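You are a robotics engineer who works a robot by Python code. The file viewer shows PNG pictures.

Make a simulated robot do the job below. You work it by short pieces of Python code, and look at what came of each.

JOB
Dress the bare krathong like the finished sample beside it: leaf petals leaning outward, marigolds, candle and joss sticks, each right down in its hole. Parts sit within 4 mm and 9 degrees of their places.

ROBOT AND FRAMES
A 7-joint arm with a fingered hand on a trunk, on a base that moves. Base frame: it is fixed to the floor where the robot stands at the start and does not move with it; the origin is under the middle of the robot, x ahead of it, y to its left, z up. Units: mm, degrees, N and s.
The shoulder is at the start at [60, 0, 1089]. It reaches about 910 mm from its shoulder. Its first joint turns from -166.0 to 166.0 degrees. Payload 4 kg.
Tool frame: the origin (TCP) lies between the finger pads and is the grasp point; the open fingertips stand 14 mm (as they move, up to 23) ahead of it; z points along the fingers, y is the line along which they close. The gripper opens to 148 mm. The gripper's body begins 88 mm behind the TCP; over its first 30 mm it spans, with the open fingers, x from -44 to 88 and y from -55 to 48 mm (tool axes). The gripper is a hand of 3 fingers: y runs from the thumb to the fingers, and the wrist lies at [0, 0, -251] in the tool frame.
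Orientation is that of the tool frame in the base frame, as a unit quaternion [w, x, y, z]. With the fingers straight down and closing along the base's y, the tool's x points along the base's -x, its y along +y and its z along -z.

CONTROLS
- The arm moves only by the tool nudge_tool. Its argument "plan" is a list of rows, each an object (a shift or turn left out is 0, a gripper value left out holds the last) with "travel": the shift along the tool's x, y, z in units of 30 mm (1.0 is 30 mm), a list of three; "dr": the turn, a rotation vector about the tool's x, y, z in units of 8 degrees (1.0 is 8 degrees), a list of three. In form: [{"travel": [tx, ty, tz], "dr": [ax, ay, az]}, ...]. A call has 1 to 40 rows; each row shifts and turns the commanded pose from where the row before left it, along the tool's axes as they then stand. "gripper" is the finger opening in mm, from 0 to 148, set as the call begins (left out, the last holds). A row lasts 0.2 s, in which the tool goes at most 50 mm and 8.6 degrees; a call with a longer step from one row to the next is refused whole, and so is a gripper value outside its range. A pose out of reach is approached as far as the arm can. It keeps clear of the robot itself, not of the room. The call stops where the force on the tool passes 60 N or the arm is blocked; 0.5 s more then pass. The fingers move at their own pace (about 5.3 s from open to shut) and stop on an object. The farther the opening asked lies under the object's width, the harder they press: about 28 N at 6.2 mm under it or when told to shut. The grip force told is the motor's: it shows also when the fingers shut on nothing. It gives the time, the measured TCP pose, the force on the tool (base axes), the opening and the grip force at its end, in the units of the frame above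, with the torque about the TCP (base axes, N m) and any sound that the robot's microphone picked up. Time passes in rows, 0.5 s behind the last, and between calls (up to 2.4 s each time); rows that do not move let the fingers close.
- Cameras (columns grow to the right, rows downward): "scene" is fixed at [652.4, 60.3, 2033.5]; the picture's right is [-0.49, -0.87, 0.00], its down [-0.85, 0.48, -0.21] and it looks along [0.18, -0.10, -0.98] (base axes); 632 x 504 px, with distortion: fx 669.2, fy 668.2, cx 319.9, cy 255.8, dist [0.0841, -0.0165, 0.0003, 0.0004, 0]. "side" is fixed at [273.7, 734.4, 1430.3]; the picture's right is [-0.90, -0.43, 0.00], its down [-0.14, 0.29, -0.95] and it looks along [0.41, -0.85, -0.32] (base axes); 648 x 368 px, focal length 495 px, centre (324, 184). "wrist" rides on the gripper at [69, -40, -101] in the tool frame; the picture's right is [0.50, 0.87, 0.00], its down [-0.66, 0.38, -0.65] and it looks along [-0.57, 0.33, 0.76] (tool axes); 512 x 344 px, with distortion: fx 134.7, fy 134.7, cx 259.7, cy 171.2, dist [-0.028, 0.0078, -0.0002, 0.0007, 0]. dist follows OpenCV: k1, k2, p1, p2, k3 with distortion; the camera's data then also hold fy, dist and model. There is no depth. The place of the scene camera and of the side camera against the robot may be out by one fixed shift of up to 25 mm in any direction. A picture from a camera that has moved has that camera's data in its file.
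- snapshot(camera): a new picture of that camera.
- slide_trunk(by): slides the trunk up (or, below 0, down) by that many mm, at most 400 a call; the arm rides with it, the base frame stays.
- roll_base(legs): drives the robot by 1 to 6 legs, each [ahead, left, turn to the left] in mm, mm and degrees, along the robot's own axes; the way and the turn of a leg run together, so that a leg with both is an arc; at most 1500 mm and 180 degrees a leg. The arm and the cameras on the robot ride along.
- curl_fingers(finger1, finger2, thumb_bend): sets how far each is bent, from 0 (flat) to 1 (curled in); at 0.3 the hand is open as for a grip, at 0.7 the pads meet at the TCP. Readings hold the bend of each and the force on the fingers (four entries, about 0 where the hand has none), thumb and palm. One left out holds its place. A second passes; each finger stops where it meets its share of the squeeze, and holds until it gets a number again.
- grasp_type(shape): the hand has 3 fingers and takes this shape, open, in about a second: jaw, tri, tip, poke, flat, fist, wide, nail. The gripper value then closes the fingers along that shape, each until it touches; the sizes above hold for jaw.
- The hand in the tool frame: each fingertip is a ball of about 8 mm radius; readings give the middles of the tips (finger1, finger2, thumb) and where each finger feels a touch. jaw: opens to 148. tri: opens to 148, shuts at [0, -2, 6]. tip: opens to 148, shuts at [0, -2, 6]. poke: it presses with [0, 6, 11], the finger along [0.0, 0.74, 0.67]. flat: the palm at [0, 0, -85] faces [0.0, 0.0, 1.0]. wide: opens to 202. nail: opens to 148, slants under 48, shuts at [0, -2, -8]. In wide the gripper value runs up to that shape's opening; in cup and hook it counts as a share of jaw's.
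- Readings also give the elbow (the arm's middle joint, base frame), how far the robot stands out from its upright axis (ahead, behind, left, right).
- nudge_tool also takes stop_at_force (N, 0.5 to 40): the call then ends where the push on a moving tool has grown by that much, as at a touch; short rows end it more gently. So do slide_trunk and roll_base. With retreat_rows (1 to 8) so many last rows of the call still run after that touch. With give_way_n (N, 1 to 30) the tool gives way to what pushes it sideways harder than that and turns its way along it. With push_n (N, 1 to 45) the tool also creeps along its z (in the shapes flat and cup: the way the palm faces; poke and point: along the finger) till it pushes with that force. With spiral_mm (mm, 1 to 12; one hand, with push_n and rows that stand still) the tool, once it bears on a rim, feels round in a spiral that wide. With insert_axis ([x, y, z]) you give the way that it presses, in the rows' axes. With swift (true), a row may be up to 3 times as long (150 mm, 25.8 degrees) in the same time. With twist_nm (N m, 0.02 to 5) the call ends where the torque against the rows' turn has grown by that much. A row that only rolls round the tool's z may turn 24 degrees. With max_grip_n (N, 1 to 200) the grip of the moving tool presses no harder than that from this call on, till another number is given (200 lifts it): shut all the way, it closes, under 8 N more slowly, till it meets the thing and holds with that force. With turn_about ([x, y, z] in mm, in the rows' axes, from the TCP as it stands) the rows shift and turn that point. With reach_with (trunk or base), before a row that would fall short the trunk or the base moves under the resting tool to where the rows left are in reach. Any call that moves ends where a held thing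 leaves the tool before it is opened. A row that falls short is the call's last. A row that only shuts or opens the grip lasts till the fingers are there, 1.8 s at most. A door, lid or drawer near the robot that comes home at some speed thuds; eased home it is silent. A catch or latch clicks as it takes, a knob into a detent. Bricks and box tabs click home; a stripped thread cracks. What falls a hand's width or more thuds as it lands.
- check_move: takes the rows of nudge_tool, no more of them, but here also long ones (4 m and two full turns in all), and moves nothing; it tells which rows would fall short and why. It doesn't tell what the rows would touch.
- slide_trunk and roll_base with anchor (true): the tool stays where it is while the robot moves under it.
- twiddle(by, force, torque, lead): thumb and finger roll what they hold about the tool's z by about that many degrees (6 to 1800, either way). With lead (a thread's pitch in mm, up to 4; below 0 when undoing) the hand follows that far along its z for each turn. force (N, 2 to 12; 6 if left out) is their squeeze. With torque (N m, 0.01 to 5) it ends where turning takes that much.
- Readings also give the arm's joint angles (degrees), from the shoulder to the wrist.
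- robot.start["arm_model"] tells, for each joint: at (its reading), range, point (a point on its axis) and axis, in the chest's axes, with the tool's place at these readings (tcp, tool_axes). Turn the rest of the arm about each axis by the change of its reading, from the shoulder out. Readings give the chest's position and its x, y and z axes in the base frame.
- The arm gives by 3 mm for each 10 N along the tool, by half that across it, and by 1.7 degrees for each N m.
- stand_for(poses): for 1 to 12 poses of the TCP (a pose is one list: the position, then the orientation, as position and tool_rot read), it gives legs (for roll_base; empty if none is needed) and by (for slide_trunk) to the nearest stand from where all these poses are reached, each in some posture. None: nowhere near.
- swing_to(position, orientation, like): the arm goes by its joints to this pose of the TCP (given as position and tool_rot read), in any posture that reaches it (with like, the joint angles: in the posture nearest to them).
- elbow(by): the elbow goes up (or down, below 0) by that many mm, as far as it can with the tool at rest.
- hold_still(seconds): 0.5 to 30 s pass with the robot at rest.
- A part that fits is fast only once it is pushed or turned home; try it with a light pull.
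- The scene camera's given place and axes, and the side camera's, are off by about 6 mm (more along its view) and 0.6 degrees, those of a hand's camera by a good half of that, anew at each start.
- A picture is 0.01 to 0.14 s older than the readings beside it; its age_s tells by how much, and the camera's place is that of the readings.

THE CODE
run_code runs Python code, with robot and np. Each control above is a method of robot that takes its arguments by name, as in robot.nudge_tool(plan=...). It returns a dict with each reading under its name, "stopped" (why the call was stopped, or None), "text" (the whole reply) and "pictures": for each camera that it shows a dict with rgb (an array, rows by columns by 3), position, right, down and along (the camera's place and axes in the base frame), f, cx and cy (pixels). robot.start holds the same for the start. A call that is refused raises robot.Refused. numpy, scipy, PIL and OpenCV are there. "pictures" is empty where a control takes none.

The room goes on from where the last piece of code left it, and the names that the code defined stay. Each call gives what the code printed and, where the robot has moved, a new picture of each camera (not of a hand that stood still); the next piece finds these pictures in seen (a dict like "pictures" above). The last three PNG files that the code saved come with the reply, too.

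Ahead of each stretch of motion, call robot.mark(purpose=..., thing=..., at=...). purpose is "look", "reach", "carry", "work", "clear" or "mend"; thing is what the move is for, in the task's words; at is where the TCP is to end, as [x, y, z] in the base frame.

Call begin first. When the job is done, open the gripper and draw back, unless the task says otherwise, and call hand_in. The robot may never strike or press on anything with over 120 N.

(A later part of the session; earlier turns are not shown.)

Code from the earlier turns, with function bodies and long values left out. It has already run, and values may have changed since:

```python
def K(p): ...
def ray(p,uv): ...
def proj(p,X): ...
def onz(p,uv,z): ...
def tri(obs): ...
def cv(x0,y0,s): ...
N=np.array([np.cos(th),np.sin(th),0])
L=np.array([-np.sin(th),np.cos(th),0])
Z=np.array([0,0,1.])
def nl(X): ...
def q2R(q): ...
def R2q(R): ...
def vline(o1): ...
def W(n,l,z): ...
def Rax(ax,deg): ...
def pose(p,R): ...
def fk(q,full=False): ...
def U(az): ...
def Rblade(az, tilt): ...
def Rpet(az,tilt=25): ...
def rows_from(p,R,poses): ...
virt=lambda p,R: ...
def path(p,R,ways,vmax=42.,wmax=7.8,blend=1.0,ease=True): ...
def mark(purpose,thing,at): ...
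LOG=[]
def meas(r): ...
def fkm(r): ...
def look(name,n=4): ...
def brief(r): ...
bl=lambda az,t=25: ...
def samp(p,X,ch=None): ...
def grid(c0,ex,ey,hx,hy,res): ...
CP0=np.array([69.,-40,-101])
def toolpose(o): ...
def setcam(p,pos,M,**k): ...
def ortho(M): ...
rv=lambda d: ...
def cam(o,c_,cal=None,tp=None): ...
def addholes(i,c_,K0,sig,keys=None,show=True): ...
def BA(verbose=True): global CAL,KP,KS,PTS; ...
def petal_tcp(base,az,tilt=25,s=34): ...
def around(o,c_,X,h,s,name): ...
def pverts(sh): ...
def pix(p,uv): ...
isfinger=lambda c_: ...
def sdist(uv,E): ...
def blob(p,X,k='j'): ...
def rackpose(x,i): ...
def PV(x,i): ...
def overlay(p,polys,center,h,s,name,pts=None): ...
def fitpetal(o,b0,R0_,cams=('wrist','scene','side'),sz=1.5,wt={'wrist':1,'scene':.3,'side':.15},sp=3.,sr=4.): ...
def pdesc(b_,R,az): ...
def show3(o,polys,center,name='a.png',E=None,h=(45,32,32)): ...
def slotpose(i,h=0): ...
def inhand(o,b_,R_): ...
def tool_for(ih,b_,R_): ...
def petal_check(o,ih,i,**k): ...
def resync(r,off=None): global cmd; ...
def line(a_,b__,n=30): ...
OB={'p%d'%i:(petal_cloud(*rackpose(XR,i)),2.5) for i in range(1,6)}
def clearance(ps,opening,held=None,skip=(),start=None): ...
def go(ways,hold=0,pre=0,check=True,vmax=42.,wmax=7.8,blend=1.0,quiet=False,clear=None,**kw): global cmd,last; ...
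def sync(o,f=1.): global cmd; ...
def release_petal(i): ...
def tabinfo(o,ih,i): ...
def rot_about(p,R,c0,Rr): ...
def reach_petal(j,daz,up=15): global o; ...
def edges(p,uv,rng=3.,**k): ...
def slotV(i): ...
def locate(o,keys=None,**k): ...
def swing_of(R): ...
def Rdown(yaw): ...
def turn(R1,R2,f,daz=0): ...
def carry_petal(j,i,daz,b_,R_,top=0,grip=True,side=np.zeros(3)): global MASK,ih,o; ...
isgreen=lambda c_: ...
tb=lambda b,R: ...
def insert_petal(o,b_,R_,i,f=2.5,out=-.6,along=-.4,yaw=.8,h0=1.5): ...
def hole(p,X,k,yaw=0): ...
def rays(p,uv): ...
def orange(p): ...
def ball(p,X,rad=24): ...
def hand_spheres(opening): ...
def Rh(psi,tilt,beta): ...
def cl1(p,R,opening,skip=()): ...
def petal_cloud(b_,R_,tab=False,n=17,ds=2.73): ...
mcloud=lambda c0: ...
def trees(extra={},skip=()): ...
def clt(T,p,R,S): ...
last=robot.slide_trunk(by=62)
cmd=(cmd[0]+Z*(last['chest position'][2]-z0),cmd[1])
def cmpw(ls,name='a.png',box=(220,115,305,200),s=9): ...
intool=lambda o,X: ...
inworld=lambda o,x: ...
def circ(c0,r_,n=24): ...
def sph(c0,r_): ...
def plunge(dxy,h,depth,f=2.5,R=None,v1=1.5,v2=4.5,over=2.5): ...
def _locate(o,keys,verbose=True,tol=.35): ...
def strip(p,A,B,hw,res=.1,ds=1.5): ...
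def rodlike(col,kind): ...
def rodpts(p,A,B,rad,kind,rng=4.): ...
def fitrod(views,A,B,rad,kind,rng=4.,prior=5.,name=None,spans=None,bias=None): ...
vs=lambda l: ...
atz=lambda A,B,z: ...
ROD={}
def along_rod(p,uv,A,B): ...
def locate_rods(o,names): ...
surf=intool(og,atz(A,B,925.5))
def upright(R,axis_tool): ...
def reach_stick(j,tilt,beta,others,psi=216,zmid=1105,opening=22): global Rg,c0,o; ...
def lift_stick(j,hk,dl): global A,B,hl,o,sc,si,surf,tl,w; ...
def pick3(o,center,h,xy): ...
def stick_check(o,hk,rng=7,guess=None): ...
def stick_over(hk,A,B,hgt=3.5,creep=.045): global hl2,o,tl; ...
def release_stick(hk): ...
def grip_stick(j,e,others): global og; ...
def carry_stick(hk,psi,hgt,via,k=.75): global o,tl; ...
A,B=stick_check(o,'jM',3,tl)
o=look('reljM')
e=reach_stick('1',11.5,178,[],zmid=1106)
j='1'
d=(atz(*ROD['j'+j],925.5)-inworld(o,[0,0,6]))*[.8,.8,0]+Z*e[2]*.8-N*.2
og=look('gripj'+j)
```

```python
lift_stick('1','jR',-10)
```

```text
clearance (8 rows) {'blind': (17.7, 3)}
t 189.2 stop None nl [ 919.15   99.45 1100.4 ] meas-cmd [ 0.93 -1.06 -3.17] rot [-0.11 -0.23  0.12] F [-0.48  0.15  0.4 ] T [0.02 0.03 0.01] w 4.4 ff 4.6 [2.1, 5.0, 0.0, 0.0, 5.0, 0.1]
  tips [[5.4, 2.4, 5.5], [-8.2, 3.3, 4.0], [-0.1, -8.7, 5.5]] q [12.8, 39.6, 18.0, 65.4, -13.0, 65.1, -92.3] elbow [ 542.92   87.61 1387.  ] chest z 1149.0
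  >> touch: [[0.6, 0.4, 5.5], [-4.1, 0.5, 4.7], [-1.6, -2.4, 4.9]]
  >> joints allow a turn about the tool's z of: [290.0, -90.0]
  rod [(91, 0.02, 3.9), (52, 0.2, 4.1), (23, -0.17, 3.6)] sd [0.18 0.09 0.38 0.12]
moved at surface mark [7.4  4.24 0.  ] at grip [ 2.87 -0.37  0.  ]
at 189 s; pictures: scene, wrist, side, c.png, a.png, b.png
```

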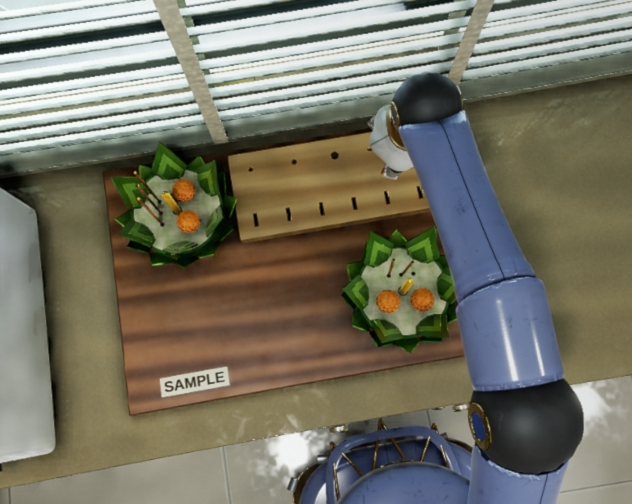

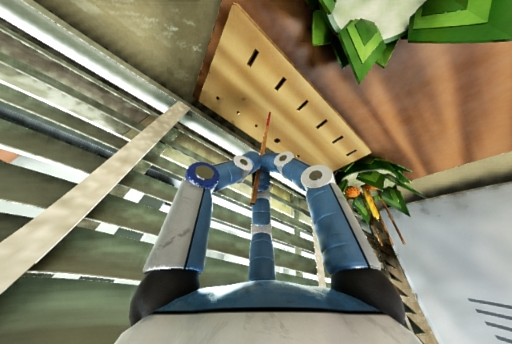

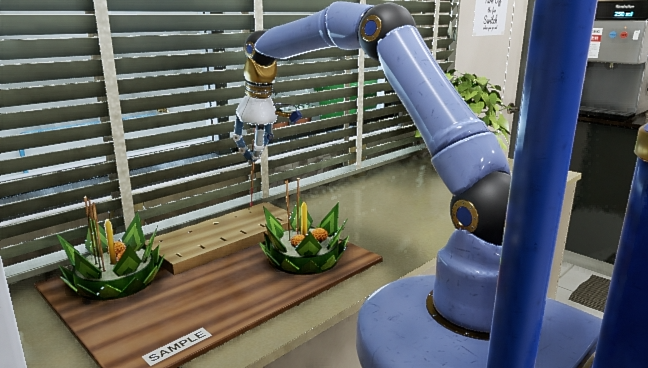

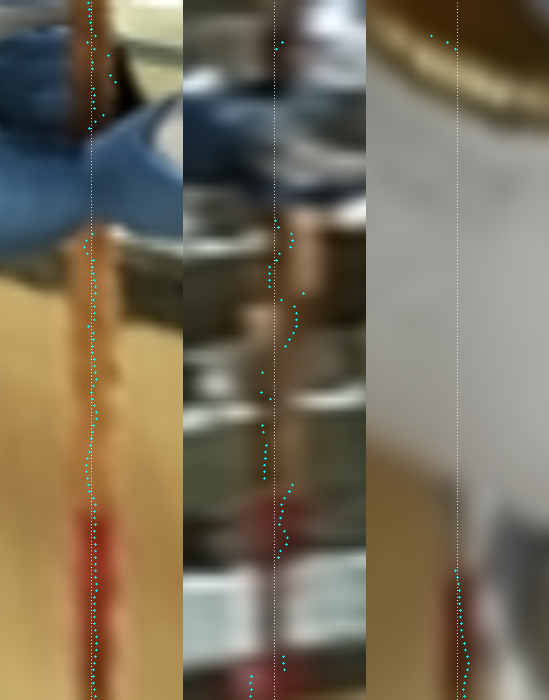

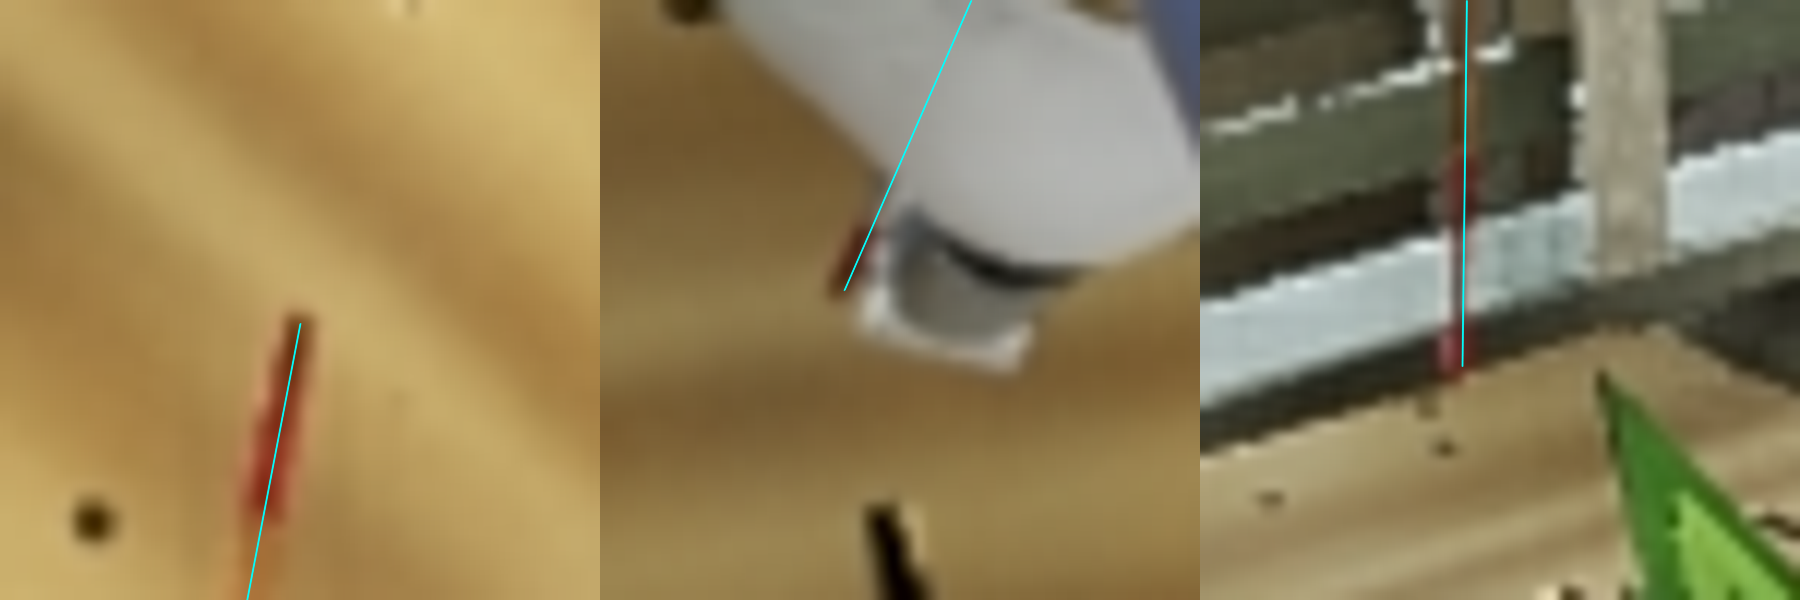

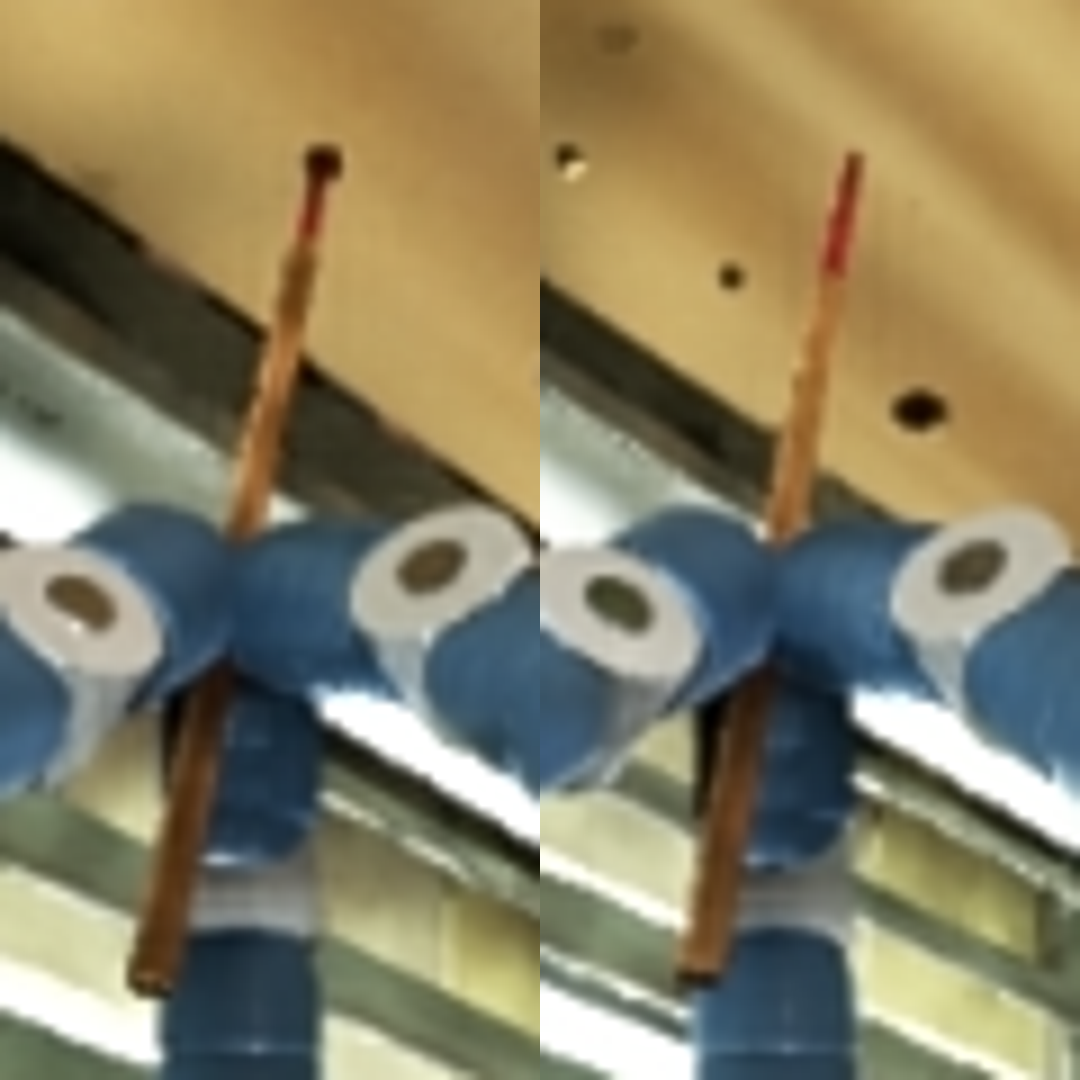

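```python
px=pick3(o,inworld(o,surf)-Z*5,(20,25,25),{'wrist':(301,322),'scene':(835,292),'side':(1452,378)})
T3=tri([(cam(o,c_),u) for c_,u in px.items()]);print(T3)
T3=T3[0] if isinstance(T3,tuple) else T3
H_=atz(A,B,inworld(o,[0,0,6])[2])
print('tip',nl(T3),intool(o,T3),'A',intool(o,A),'grip',intool(o,H_),'len',np.linalg.norm(T3-H_),'surf',surf, np.linalg.norm(surf-[0,0,6]))
```

```text
(array([ 911.89, -209.09,  968.44]), [0.3, 0.4, 0.6])
tip [929.56 105.68 968.44] [ 15.63   8.26 131.48] A [ 16.29   7.35 128.55] grip [-2.76 -0.66  6.58] len 126.56262313319388 surf [ 20.86   2.6  107.34] 103.4991993767013
at 189 s; pictures: none, as the robot has not moved
```

```python
hl=np.array([-2.5,-.9,6.]);LEN=128.
v=np.array([15.9,7.9,131.5])-hl;tl=hl+v/np.linalg.norm(v)*LEN;print(tl)
for psi in (185,190,195,200,205,210,215,220,225):
    out=[]
    for k in (1,.7):
        t_=hl+(tl-hl)*[k,k,1];Rq=upright(Rh(psi,0,0),hl-t_);p=PTS['jR']-Z*25-Rq@t_
        out.append((cl1(p,Rq,3)[:2],cl1(p,Rq,18)[:2]))
    # wrist camera line of sight to the hole
    cp=p+Z*30+Rq@CP0
    print(psi,out,nl(cp-PTS['jR']))
```

```text
[ 16.02   7.96 132.34]
185 [([('kjM', -2.6), ('kc', 5.3)], [('kjM', -1.3), ('kc', 0.9)]), ([('kjM', -2.7), ('kc', 5.6)], [('kjM', -1.3), ('kc', 1.3)])] [-88.81   3.89 233.09]
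190 [([('kjM', -0.8), ('kc', 4.8)], [('kc', 0.1), ('kjM', 0.4)]), ([('kjM', -0.9), ('kc', 5.1)], [('kjM', 0.4), ('kc', 0.5)])] [-88.82  -3.87 233.09]
195 [([('kjM', 0.9), ('kc', 4.5)], [('kc', -0.3), ('kjM', 2.1)]), ([('kjM', 0.9), ('kc', 4.9)], [('kc', 0.1), ('kjM', 2.1)])] [-88.14 -11.6  233.09]
200 [([('kjM', 2.5), ('kc', 4.6)], [('kc', -0.2), ('kjM', 3.7)]), ([('kjM', 2.5), ('kc', 5.0)], [('kc', 0.2), ('kjM', 3.7)])] [-86.79 -19.23 233.09]
205 [([('kjM', 4.2), ('kc', 4.9)], [('kc', 0.3), ('kjM', 5.3)]), ([('kjM', 4.1), ('kc', 5.3)], [('kc', 0.7), ('kjM', 5.4)])] [-84.79 -26.73 233.09]
210 [([('kc', 5.5), ('kjM', 5.6)], [('kc', 1.1), ('kjM', 7.0)]), ([('kjM', 5.6), ('kc', 5.9)], [('kc', 1.5), ('kjM', 7.0)])] [-82.14 -34.01 233.09]
215 [([('kjM', 5.7), ('kc', 6.4)], [('kc', 2.4), ('kjM', 7.8)]), ([('kjM', 6.0), ('kc', 6.7)], [('kc', 2.6), ('kjM', 7.7)])] [-78.86 -41.04 233.09]
220 [([('kjM', 4.5), ('kc', 7.4)], [('kc', 3.8), ('kjM', 6.4)]), ([('kjM', 4.8), ('kc', 7.7)], [('kc', 4.0), ('kjM', 6.4)])] [-74.98 -47.76 233.09]
225 [([('kjM', 3.1), ('kc', 8.6)], [('kjM', 5.1), ('kc', 5.3)]), ([('kjM', 3.5), ('kc', 8.7)], [('kjM', 5.1), ('kc', 5.4)])] [-70.53 -54.11 233.09]
at 189 s; pictures: none, as the robot has not moved
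```

```python
ol=o;tl_lift=tl.copy()
carry_stick('jR',216,15,W(848,98,1138),k=.88)
A,B=stick_check(o,'jR',4,tl)
cmpw([ol,o],'b.png',box=(235,95,295,215),s=9)
```

```text
seated [('kc', 3.2), ('kjM', 7.2), ('kjL', 18.4)]
clearance (10 rows) {'k1': (10.6, 9), 'kjM': (6.5, 9), 'kc': (23.2, 9), 'kR': (21.4, 9), 'kjL': (25.2, 9)}
t 191.6 stop None nl [ 758.8    86.66 1086.5 ] meas-cmd [-0.17  0.44 -0.77] rot [ 0.1  -0.01  0.05] F [ 0.25  0.19 -0.3 ] T [-0.01 -0.01  0.  ] w 4.2 ff 4.8 [2.2, 4.9, 0.0, 0.0, 4.8, 0.0]
  tips [[5.4, 2.4, 5.5], [-8.2, 3.3, 4.0], [-0.1, -8.7, 5.5]] q [20.5, 15.5, 18.7, 105.3, -8.9, 52.5, -94.5] elbow [ 427.44  101.54 1463.9 ] chest z 1149.0
  >> touch: [[0.7, -0.1, 6.0], [-3.1, 0.1, 4.2], [-1.0, -2.1, 4.7]]
  >> joints allow a turn about the tool's z of: [280.0, -120.0]
locate: too few
  rod [(95, -0.01, 4.1), (29, 0.09, 2.8), (4, -0.49, 4.6)] sd [0.31 0.11 0.25 0.1 ]
tip-hole [ 3.36 -2.38 13.47] grip [-0.37 -0.15  0.  ] tip in tool [ 10.22   3.41 133.01]
at 192 s; pictures: scene, wrist, side, c.png, a.png, b.png
```

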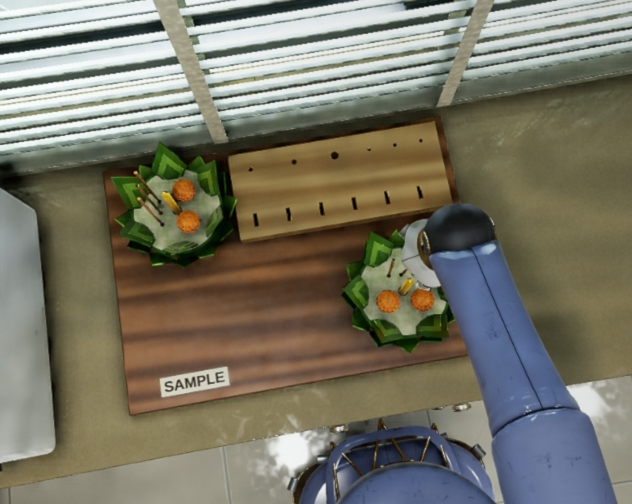

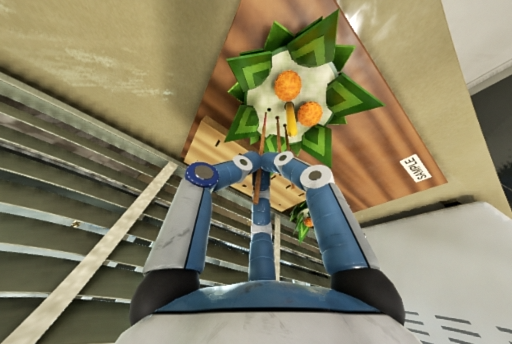

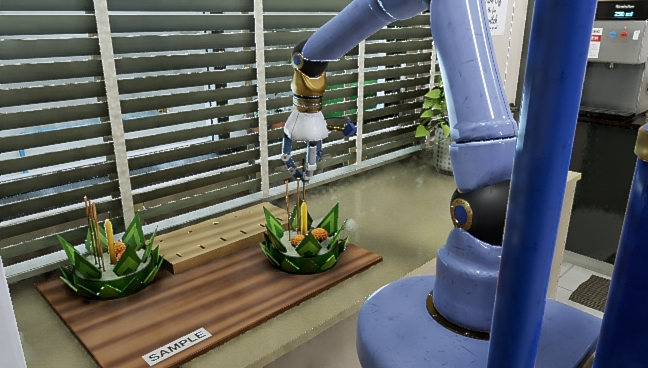

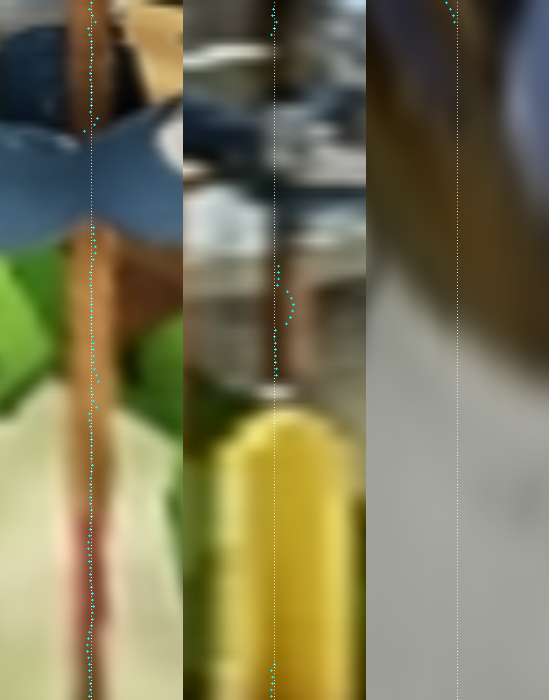

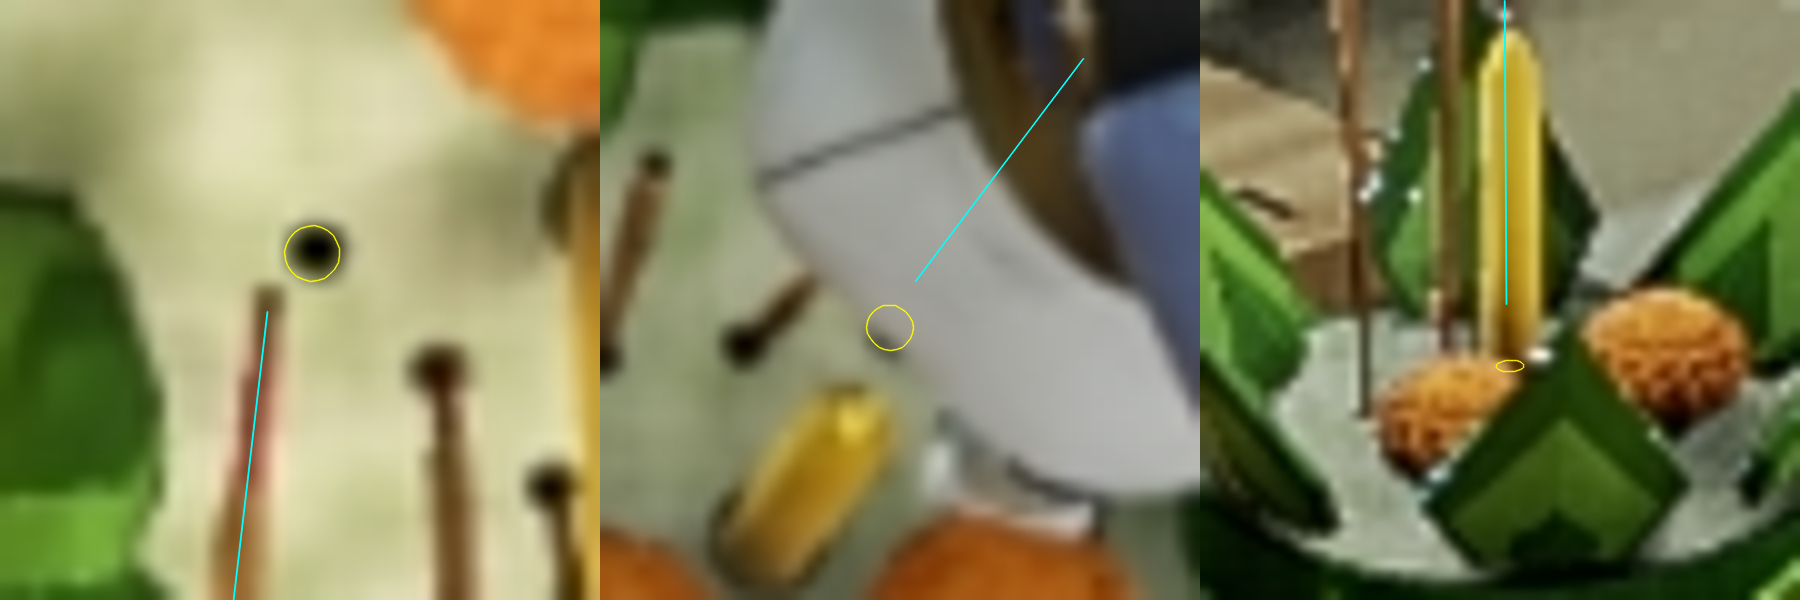

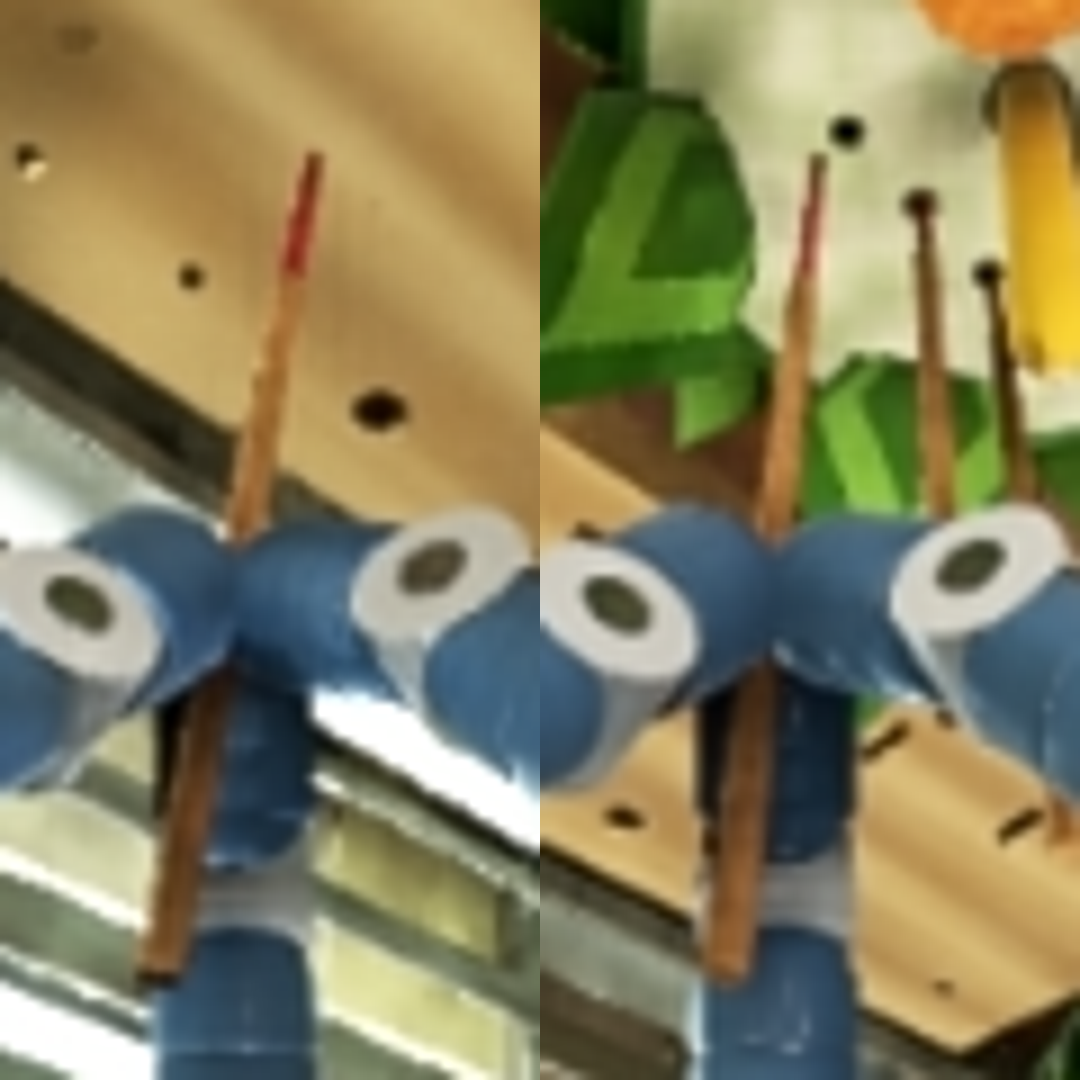

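```python
def tip_from(o,u,Ln):
    c_,d_=ray(cam(o,'wrist'),u);H_=inworld(o,hl);b_=d_@(c_-H_);t_=-b_+np.sqrt(b_**2-((c_-H_)@(c_-H_)-Ln**2));return c_+d_*t_
ut=pick3(o,PTS['jR']+Z*15,(20,25,30),{'wrist':(269,295)})['wrist'];uh=pick3(o,PTS['jR']+Z*15,(20,25,30),{'wrist':(316,250)})['wrist']
print(ut,uh,px['wrist'])
Hh=onz(cam(o,'wrist'),uh,PTS['jR'][2]);print('hole seen - model',nl(Hh-PTS['jR']))
for Ln in (126.5,128,129.5):
    T_=tip_from(o,ut,Ln);print(Ln,'tip-hole',nl(T_-Hh),'tool',intool(o,T_),' at lift',intool(ol,tip_from(ol,px['wrist'],Ln)))
print('tp-cmd',nl(o['tp'][0]-cmd[0]),'grip-hole',nl(inworld(o,hl)-Hh),intool(o,atz(A,B,inworld(o,hl)[2])))
# what the same method gave for the stick before
for oo in LOG[-12:]:print(oo['name'],end=' ')
```

```text
[265.93 112.67] [269.07 109.67] [270.07 112.47]
hole seen - model [-0.59  0.15  0.  ]
126.5 tip-hole [ 1.99 -3.67 14.67] tool [ 12.12   2.4  131.61]  at lift [ 15.92   7.84 130.85]
128 tip-hole [ 2.54 -3.41 13.17] tool [ 11.74   2.7  133.15]  at lift [ 15.57   8.18 132.39]
129.5 tip-hole [ 3.08 -3.14 11.67] tool [ 11.37   3.   134.7 ]  at lift [ 15.22   8.52 133.94]
tp-cmd [-0.4   0.42 -1.53] grip-hole [  0.18   0.29 141.09] [-2.12 -1.01  5.96]
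atj2 gripj2 gripj2b liftj2 hovjM overjM injM reljM atj1 gripj1 liftj1 hovjR
at 192 s; pictures: none, as the robot has not moved
```

```python
oh=o
hl=np.array([-2.2,-1,6.])
tl=intool(o,tip_from(o,ut,127.7));tl=hl+(tl-hl)*[.96,.96,1]
off=o['tp'][0]-(Hh-PTS['jR'])-cmd[0]
Rq=upright(cmd[1],hl-tl);p=PTS['jR']+Z*4.5-Rq@tl-off*.7
print(nl(p-cmd[0]),cl1(p,Rq,3),cl1(p-Z*30,Rq,3))
go([(p+Z*4,Rq,4),(p,Rq,3)],wmax=2.5,blend=.6)
o=look('overjR',8);o['tp']=toolpose(o);print('tp-cmd',nl(o['tp'][0]-cmd[0]),'pred tip-hole',nl(inworld(o,tl)-PTS['jR']))
show3(o,[(circ(PTS['jR'],3.1),(255,255,0)),(circ(PTS['jM'],3.1),(255,255,0)),(circ(PTS['jL'],3.1),(255,255,0)),(circ(inworld(o,tl),1.6),(0,255,255))],PTS['jR']+Z*15,h=(20,25,30))
cmpw([oh,o],'b.png',box=(235,95,295,215),s=9)
```

```text
[ 0.3  -0.24 -9.28] [('kjM', 6.6), ('kjL', 22.6), ('kc', 31.5)] [('kjM', 6.0), ('kc', 7.9), ('kjL', 19.1)]
t 192.7 stop None nl [ 760.08   85.42 1077.5 ] meas-cmd [ 0.82 -0.56 -0.49] rot [-0.01  0.09  0.03] F [-0.85 -0.3   0.8 ] T [-0.01  0.01 -0.02] w 4.2 ff 4.9 [2.2, 4.9, 0.0, 0.0, 4.8, 0.1]
  tips [[5.4, 2.4, 5.5], [-8.2, 3.3, 4.0], [-0.1, -8.7, 5.5]] q [21.2, 17.2, 18.8, 104.3, -7.5, 53.4, -95.9] elbow [ 434.98   97.31 1459.5 ] chest z 1149.0
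  >> touch: [[-0.4, 0.0, 6.1], [-2.9, 0.1, 5.0], [-1.2, -2.4, 4.5]]
  >> joints allow a turn about the tool's z of: [320.0, -120.0]
tp-cmd [-0.23  0.55 -0.06] pred tip-hole [-0.71  0.31  5.5 ]
at 193 s; pictures: scene, wrist, side, a.png, b.png
```

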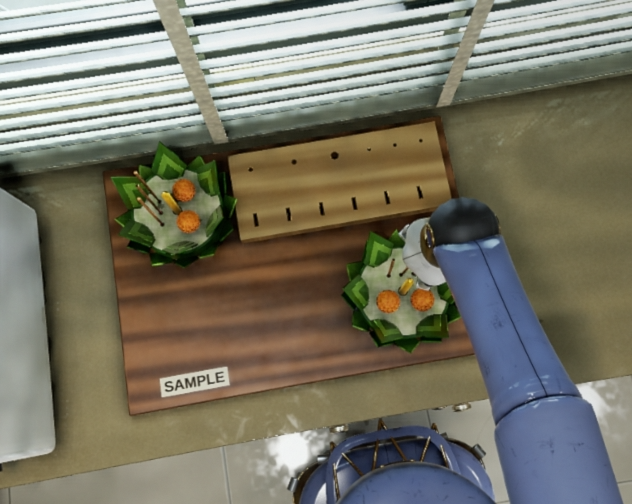

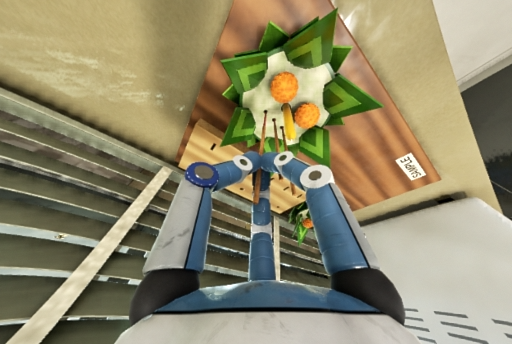

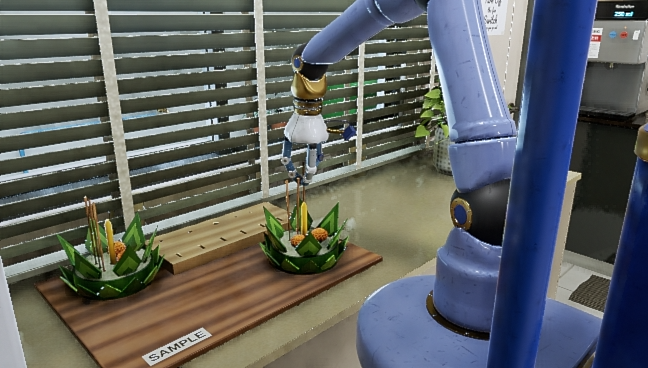

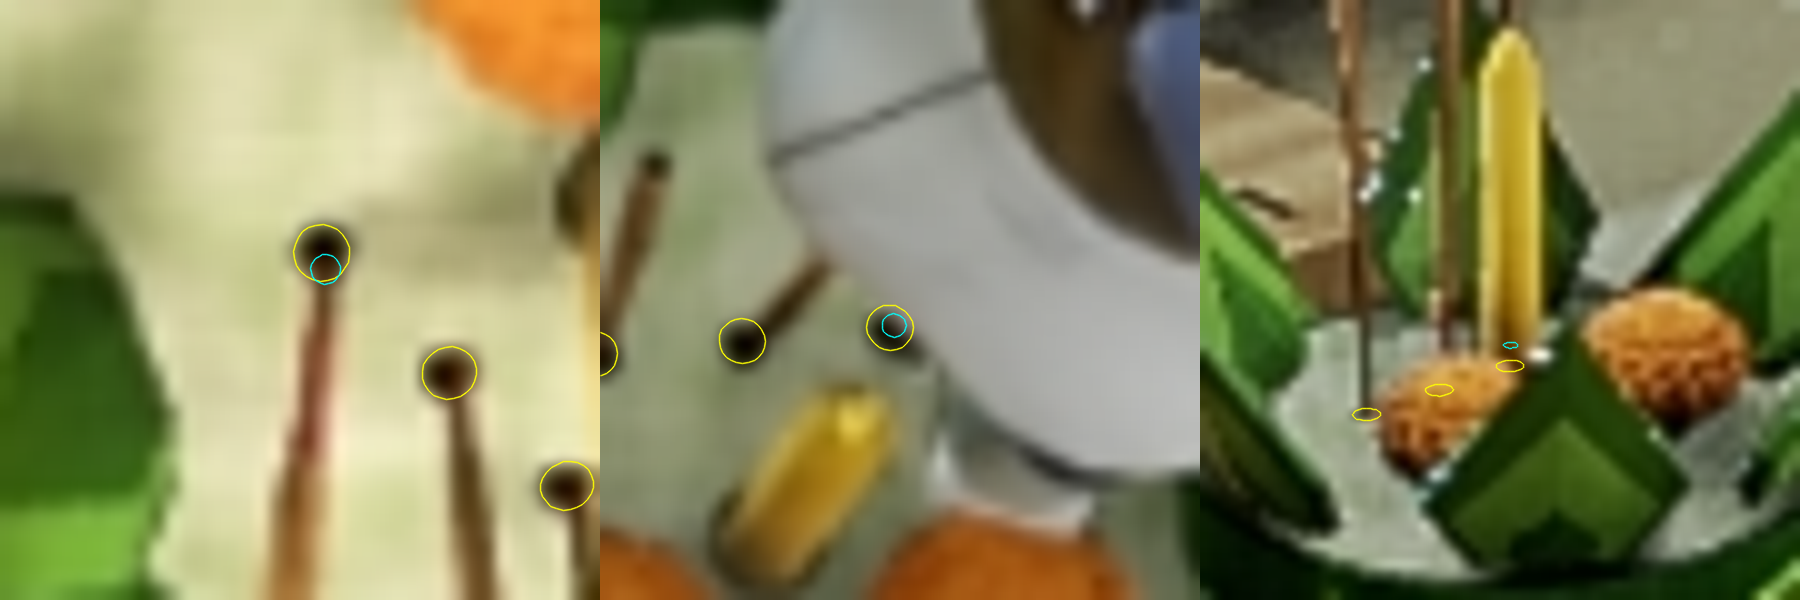

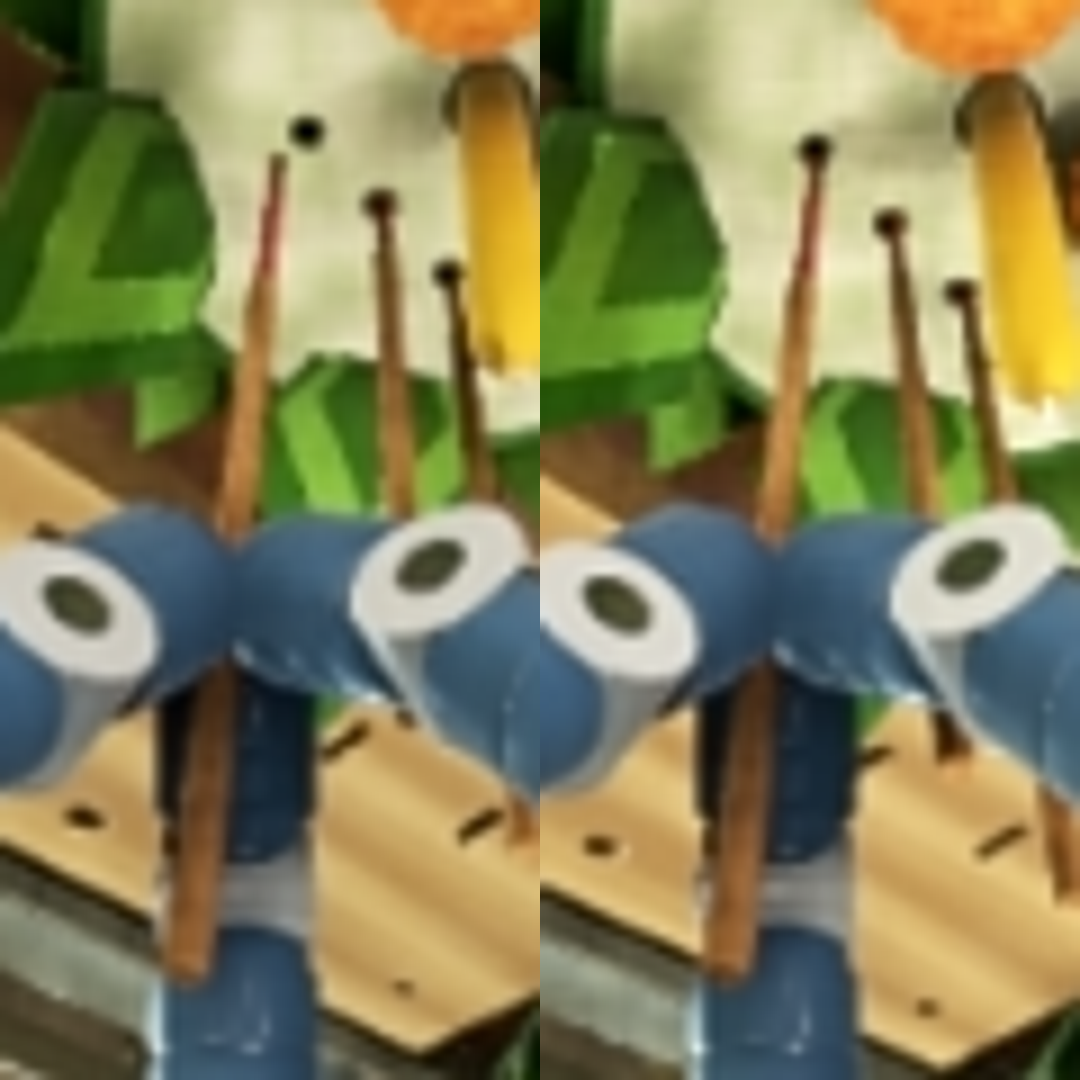

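```python
plunge(W(0.65,-0.3,0),5.4,25,f=2,over=2)
o=look('injR');o['tp']=toolpose(o);print('tp-cmd',nl(o['tp'][0]-cmd[0]),'grip-hole',nl(inworld(o,hl)-PTS['jR']))
show3(o,[(circ(PTS['jR'],3.1),(255,255,0))],PTS['jR']+Z*15,h=(20,25,30))
cmpw([oh,o],'b.png',box=(235,95,295,215),s=9)
```

```text
t 196.1 stop stopped in row 14: the force on the tool changed by as much as was asked; the commanded pose now lies on the row's line, as far along as the tool got nl [ 760.75   85.02 1048.4 ] meas-cmd [ 0.84 -0.66  2.81] rot [-0.01  0.09  0.03] F [0.82 0.08 2.6 ] T [0.03 0.01 0.02] w 2.9 ff 6.1 [2.4, 6.0, 0.0, 0.0, 6.2, 0.0]
  tips [[5.4, 3.5, 4.6], [-8.2, 3.3, 4.0], [-0.1, -8.7, 5.5]] q [20.6, 20.0, 18.2, 106.4, -8.8, 48.8, -94.8] elbow [ 450.23   93.14 1455.  ] chest z 1149.0
  >> touch: [[-0.9, -0.5, 6.9], [-3.7, -0.4, 5.5], [-0.8, -2.8, 4.6]]
  >> joints allow a turn about the tool's z of: [320.0, -120.0]
  >> stopped in row 14: the force on the tool changed by as much as was asked; the commanded pose now lies on the row's line, as far along as the tool got
tip depth 24.7 of 25.0
tp-cmd [1.05 0.17 0.1 ] grip-hole [  1.56  -0.33 103.15]
at 196 s; pictures: scene, wrist, side, a.png, b.png
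```

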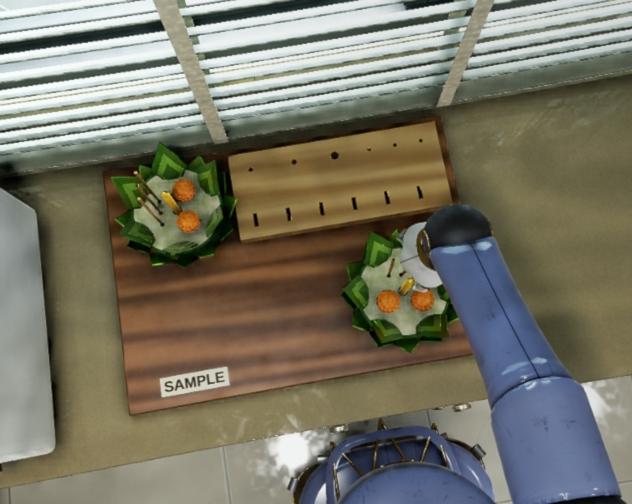

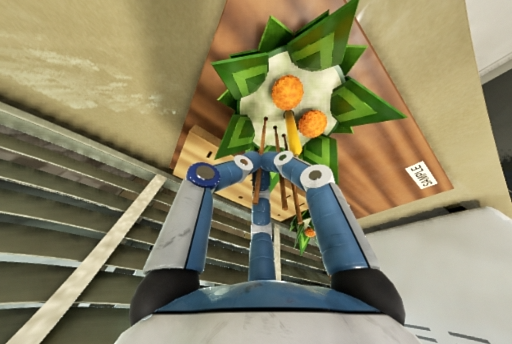

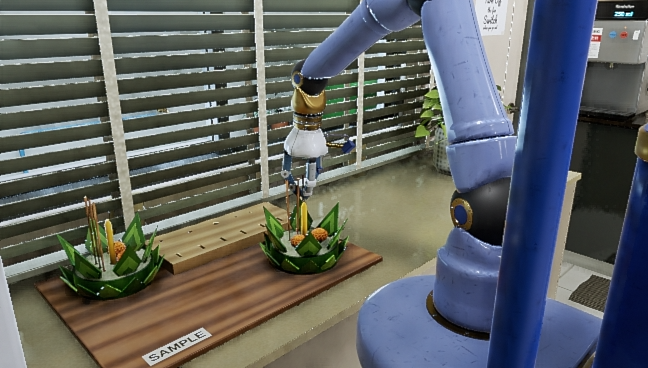

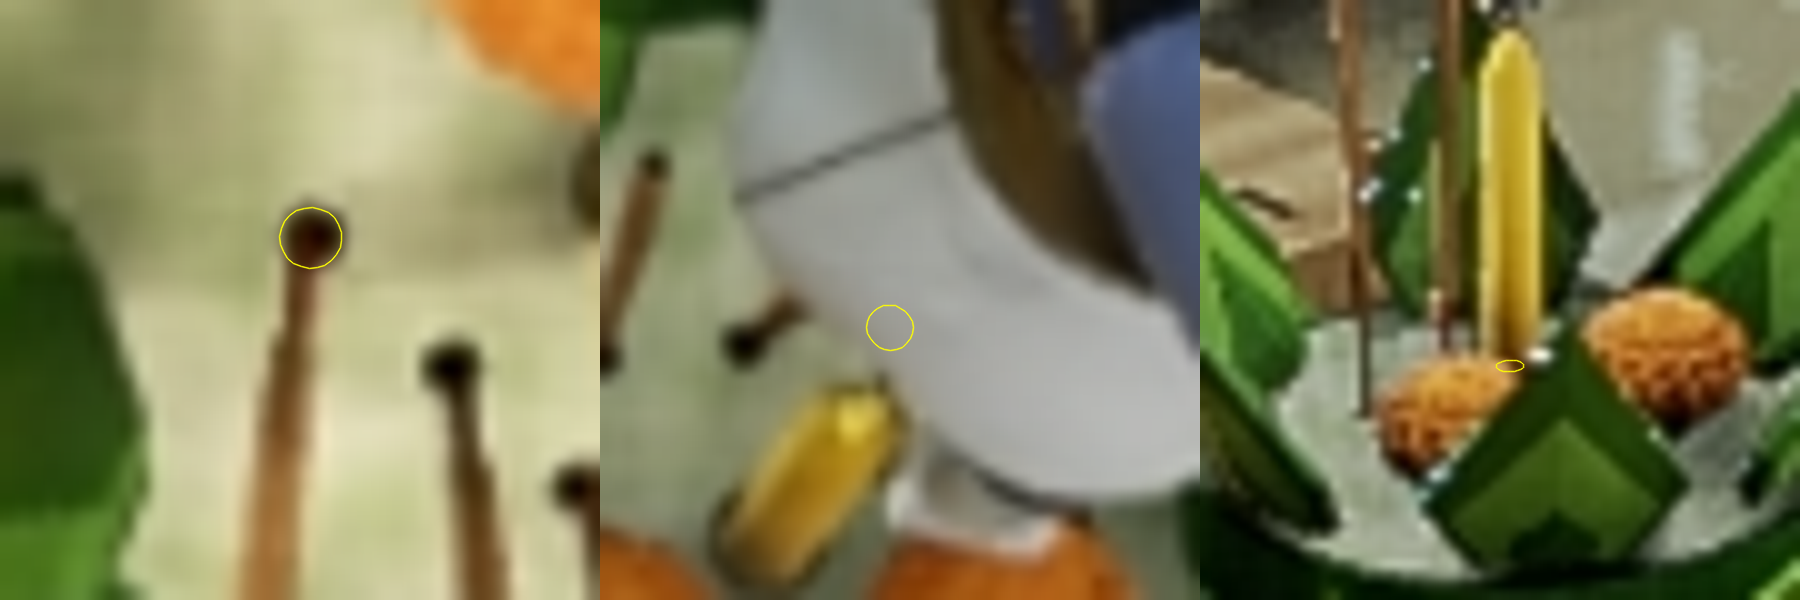

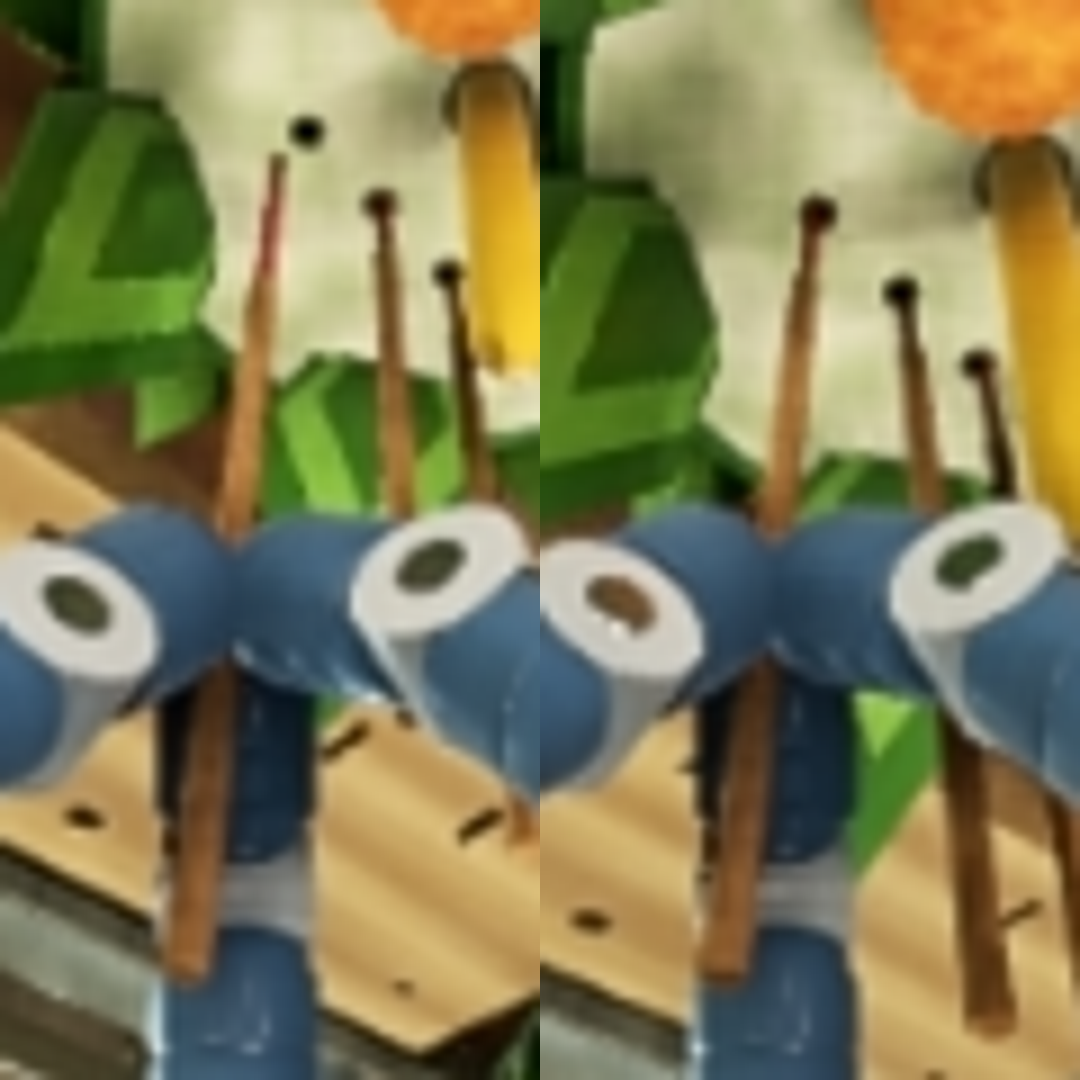

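```python
sync(o,.4)
e1=cmd[0]+Z*66+N*.5;e2=W(715,-45,1185)
mark('clear','joss stick',e2)
go([(e1,cmd[1])],pre=1,vmax=22,gripper=17,quiet=True)
o1=look('reljR',6);o1['tp']=toolpose(o1)
print(last['finger forces'],last['stopped'])
OB['kjR']=(line(PTS['jR'],PTS['jR']+Z*142,80),2.3)
if max(last['finger forces'])<1 and not last['stopped']:
    go([(e1+Z*32-L*14,cmd[1],25),(e2,cmd[1],30)],gripper=80,clear=(40,))
o=look('final',10);o['tp']=toolpose(o)
show3(o,[],PTS['candle']+Z*50,h=(60,70,65))
```

```text
[0.0, 0.0, 0.0, 0.0, 0.0, 0.0] None
clearance (7 rows) {'kjM': (24.3, 0), 'kjR': (28.0, 0)}
t 200.3 stop None nl [ 712.76  -47.23 1185.2 ] meas-cmd [-2.24 -2.23  0.2 ] rot [0.1  0.08 0.15] F [-0.67  0.4   0.7 ] T [-0.02 -0.03 -0.03] w 79.7 ff 0.1 [0.0, 0.0, 0.0, 0.0, 0.1, 0.0]
  tips [[41.3, 24.2, 6.1], [-41.7, 24.3, 6.8], [0.3, -48.6, 6.5]] q [35.5, 10.4, 12.8, 93.2, -0.7, 70.8, -119.5] elbow [ 390.4    86.91 1476.4 ] chest z 1149.0
  >> joints allow a turn about the tool's z of: [300.0, -50.0]
at 200 s; pictures: scene, wrist, side, a.png
```

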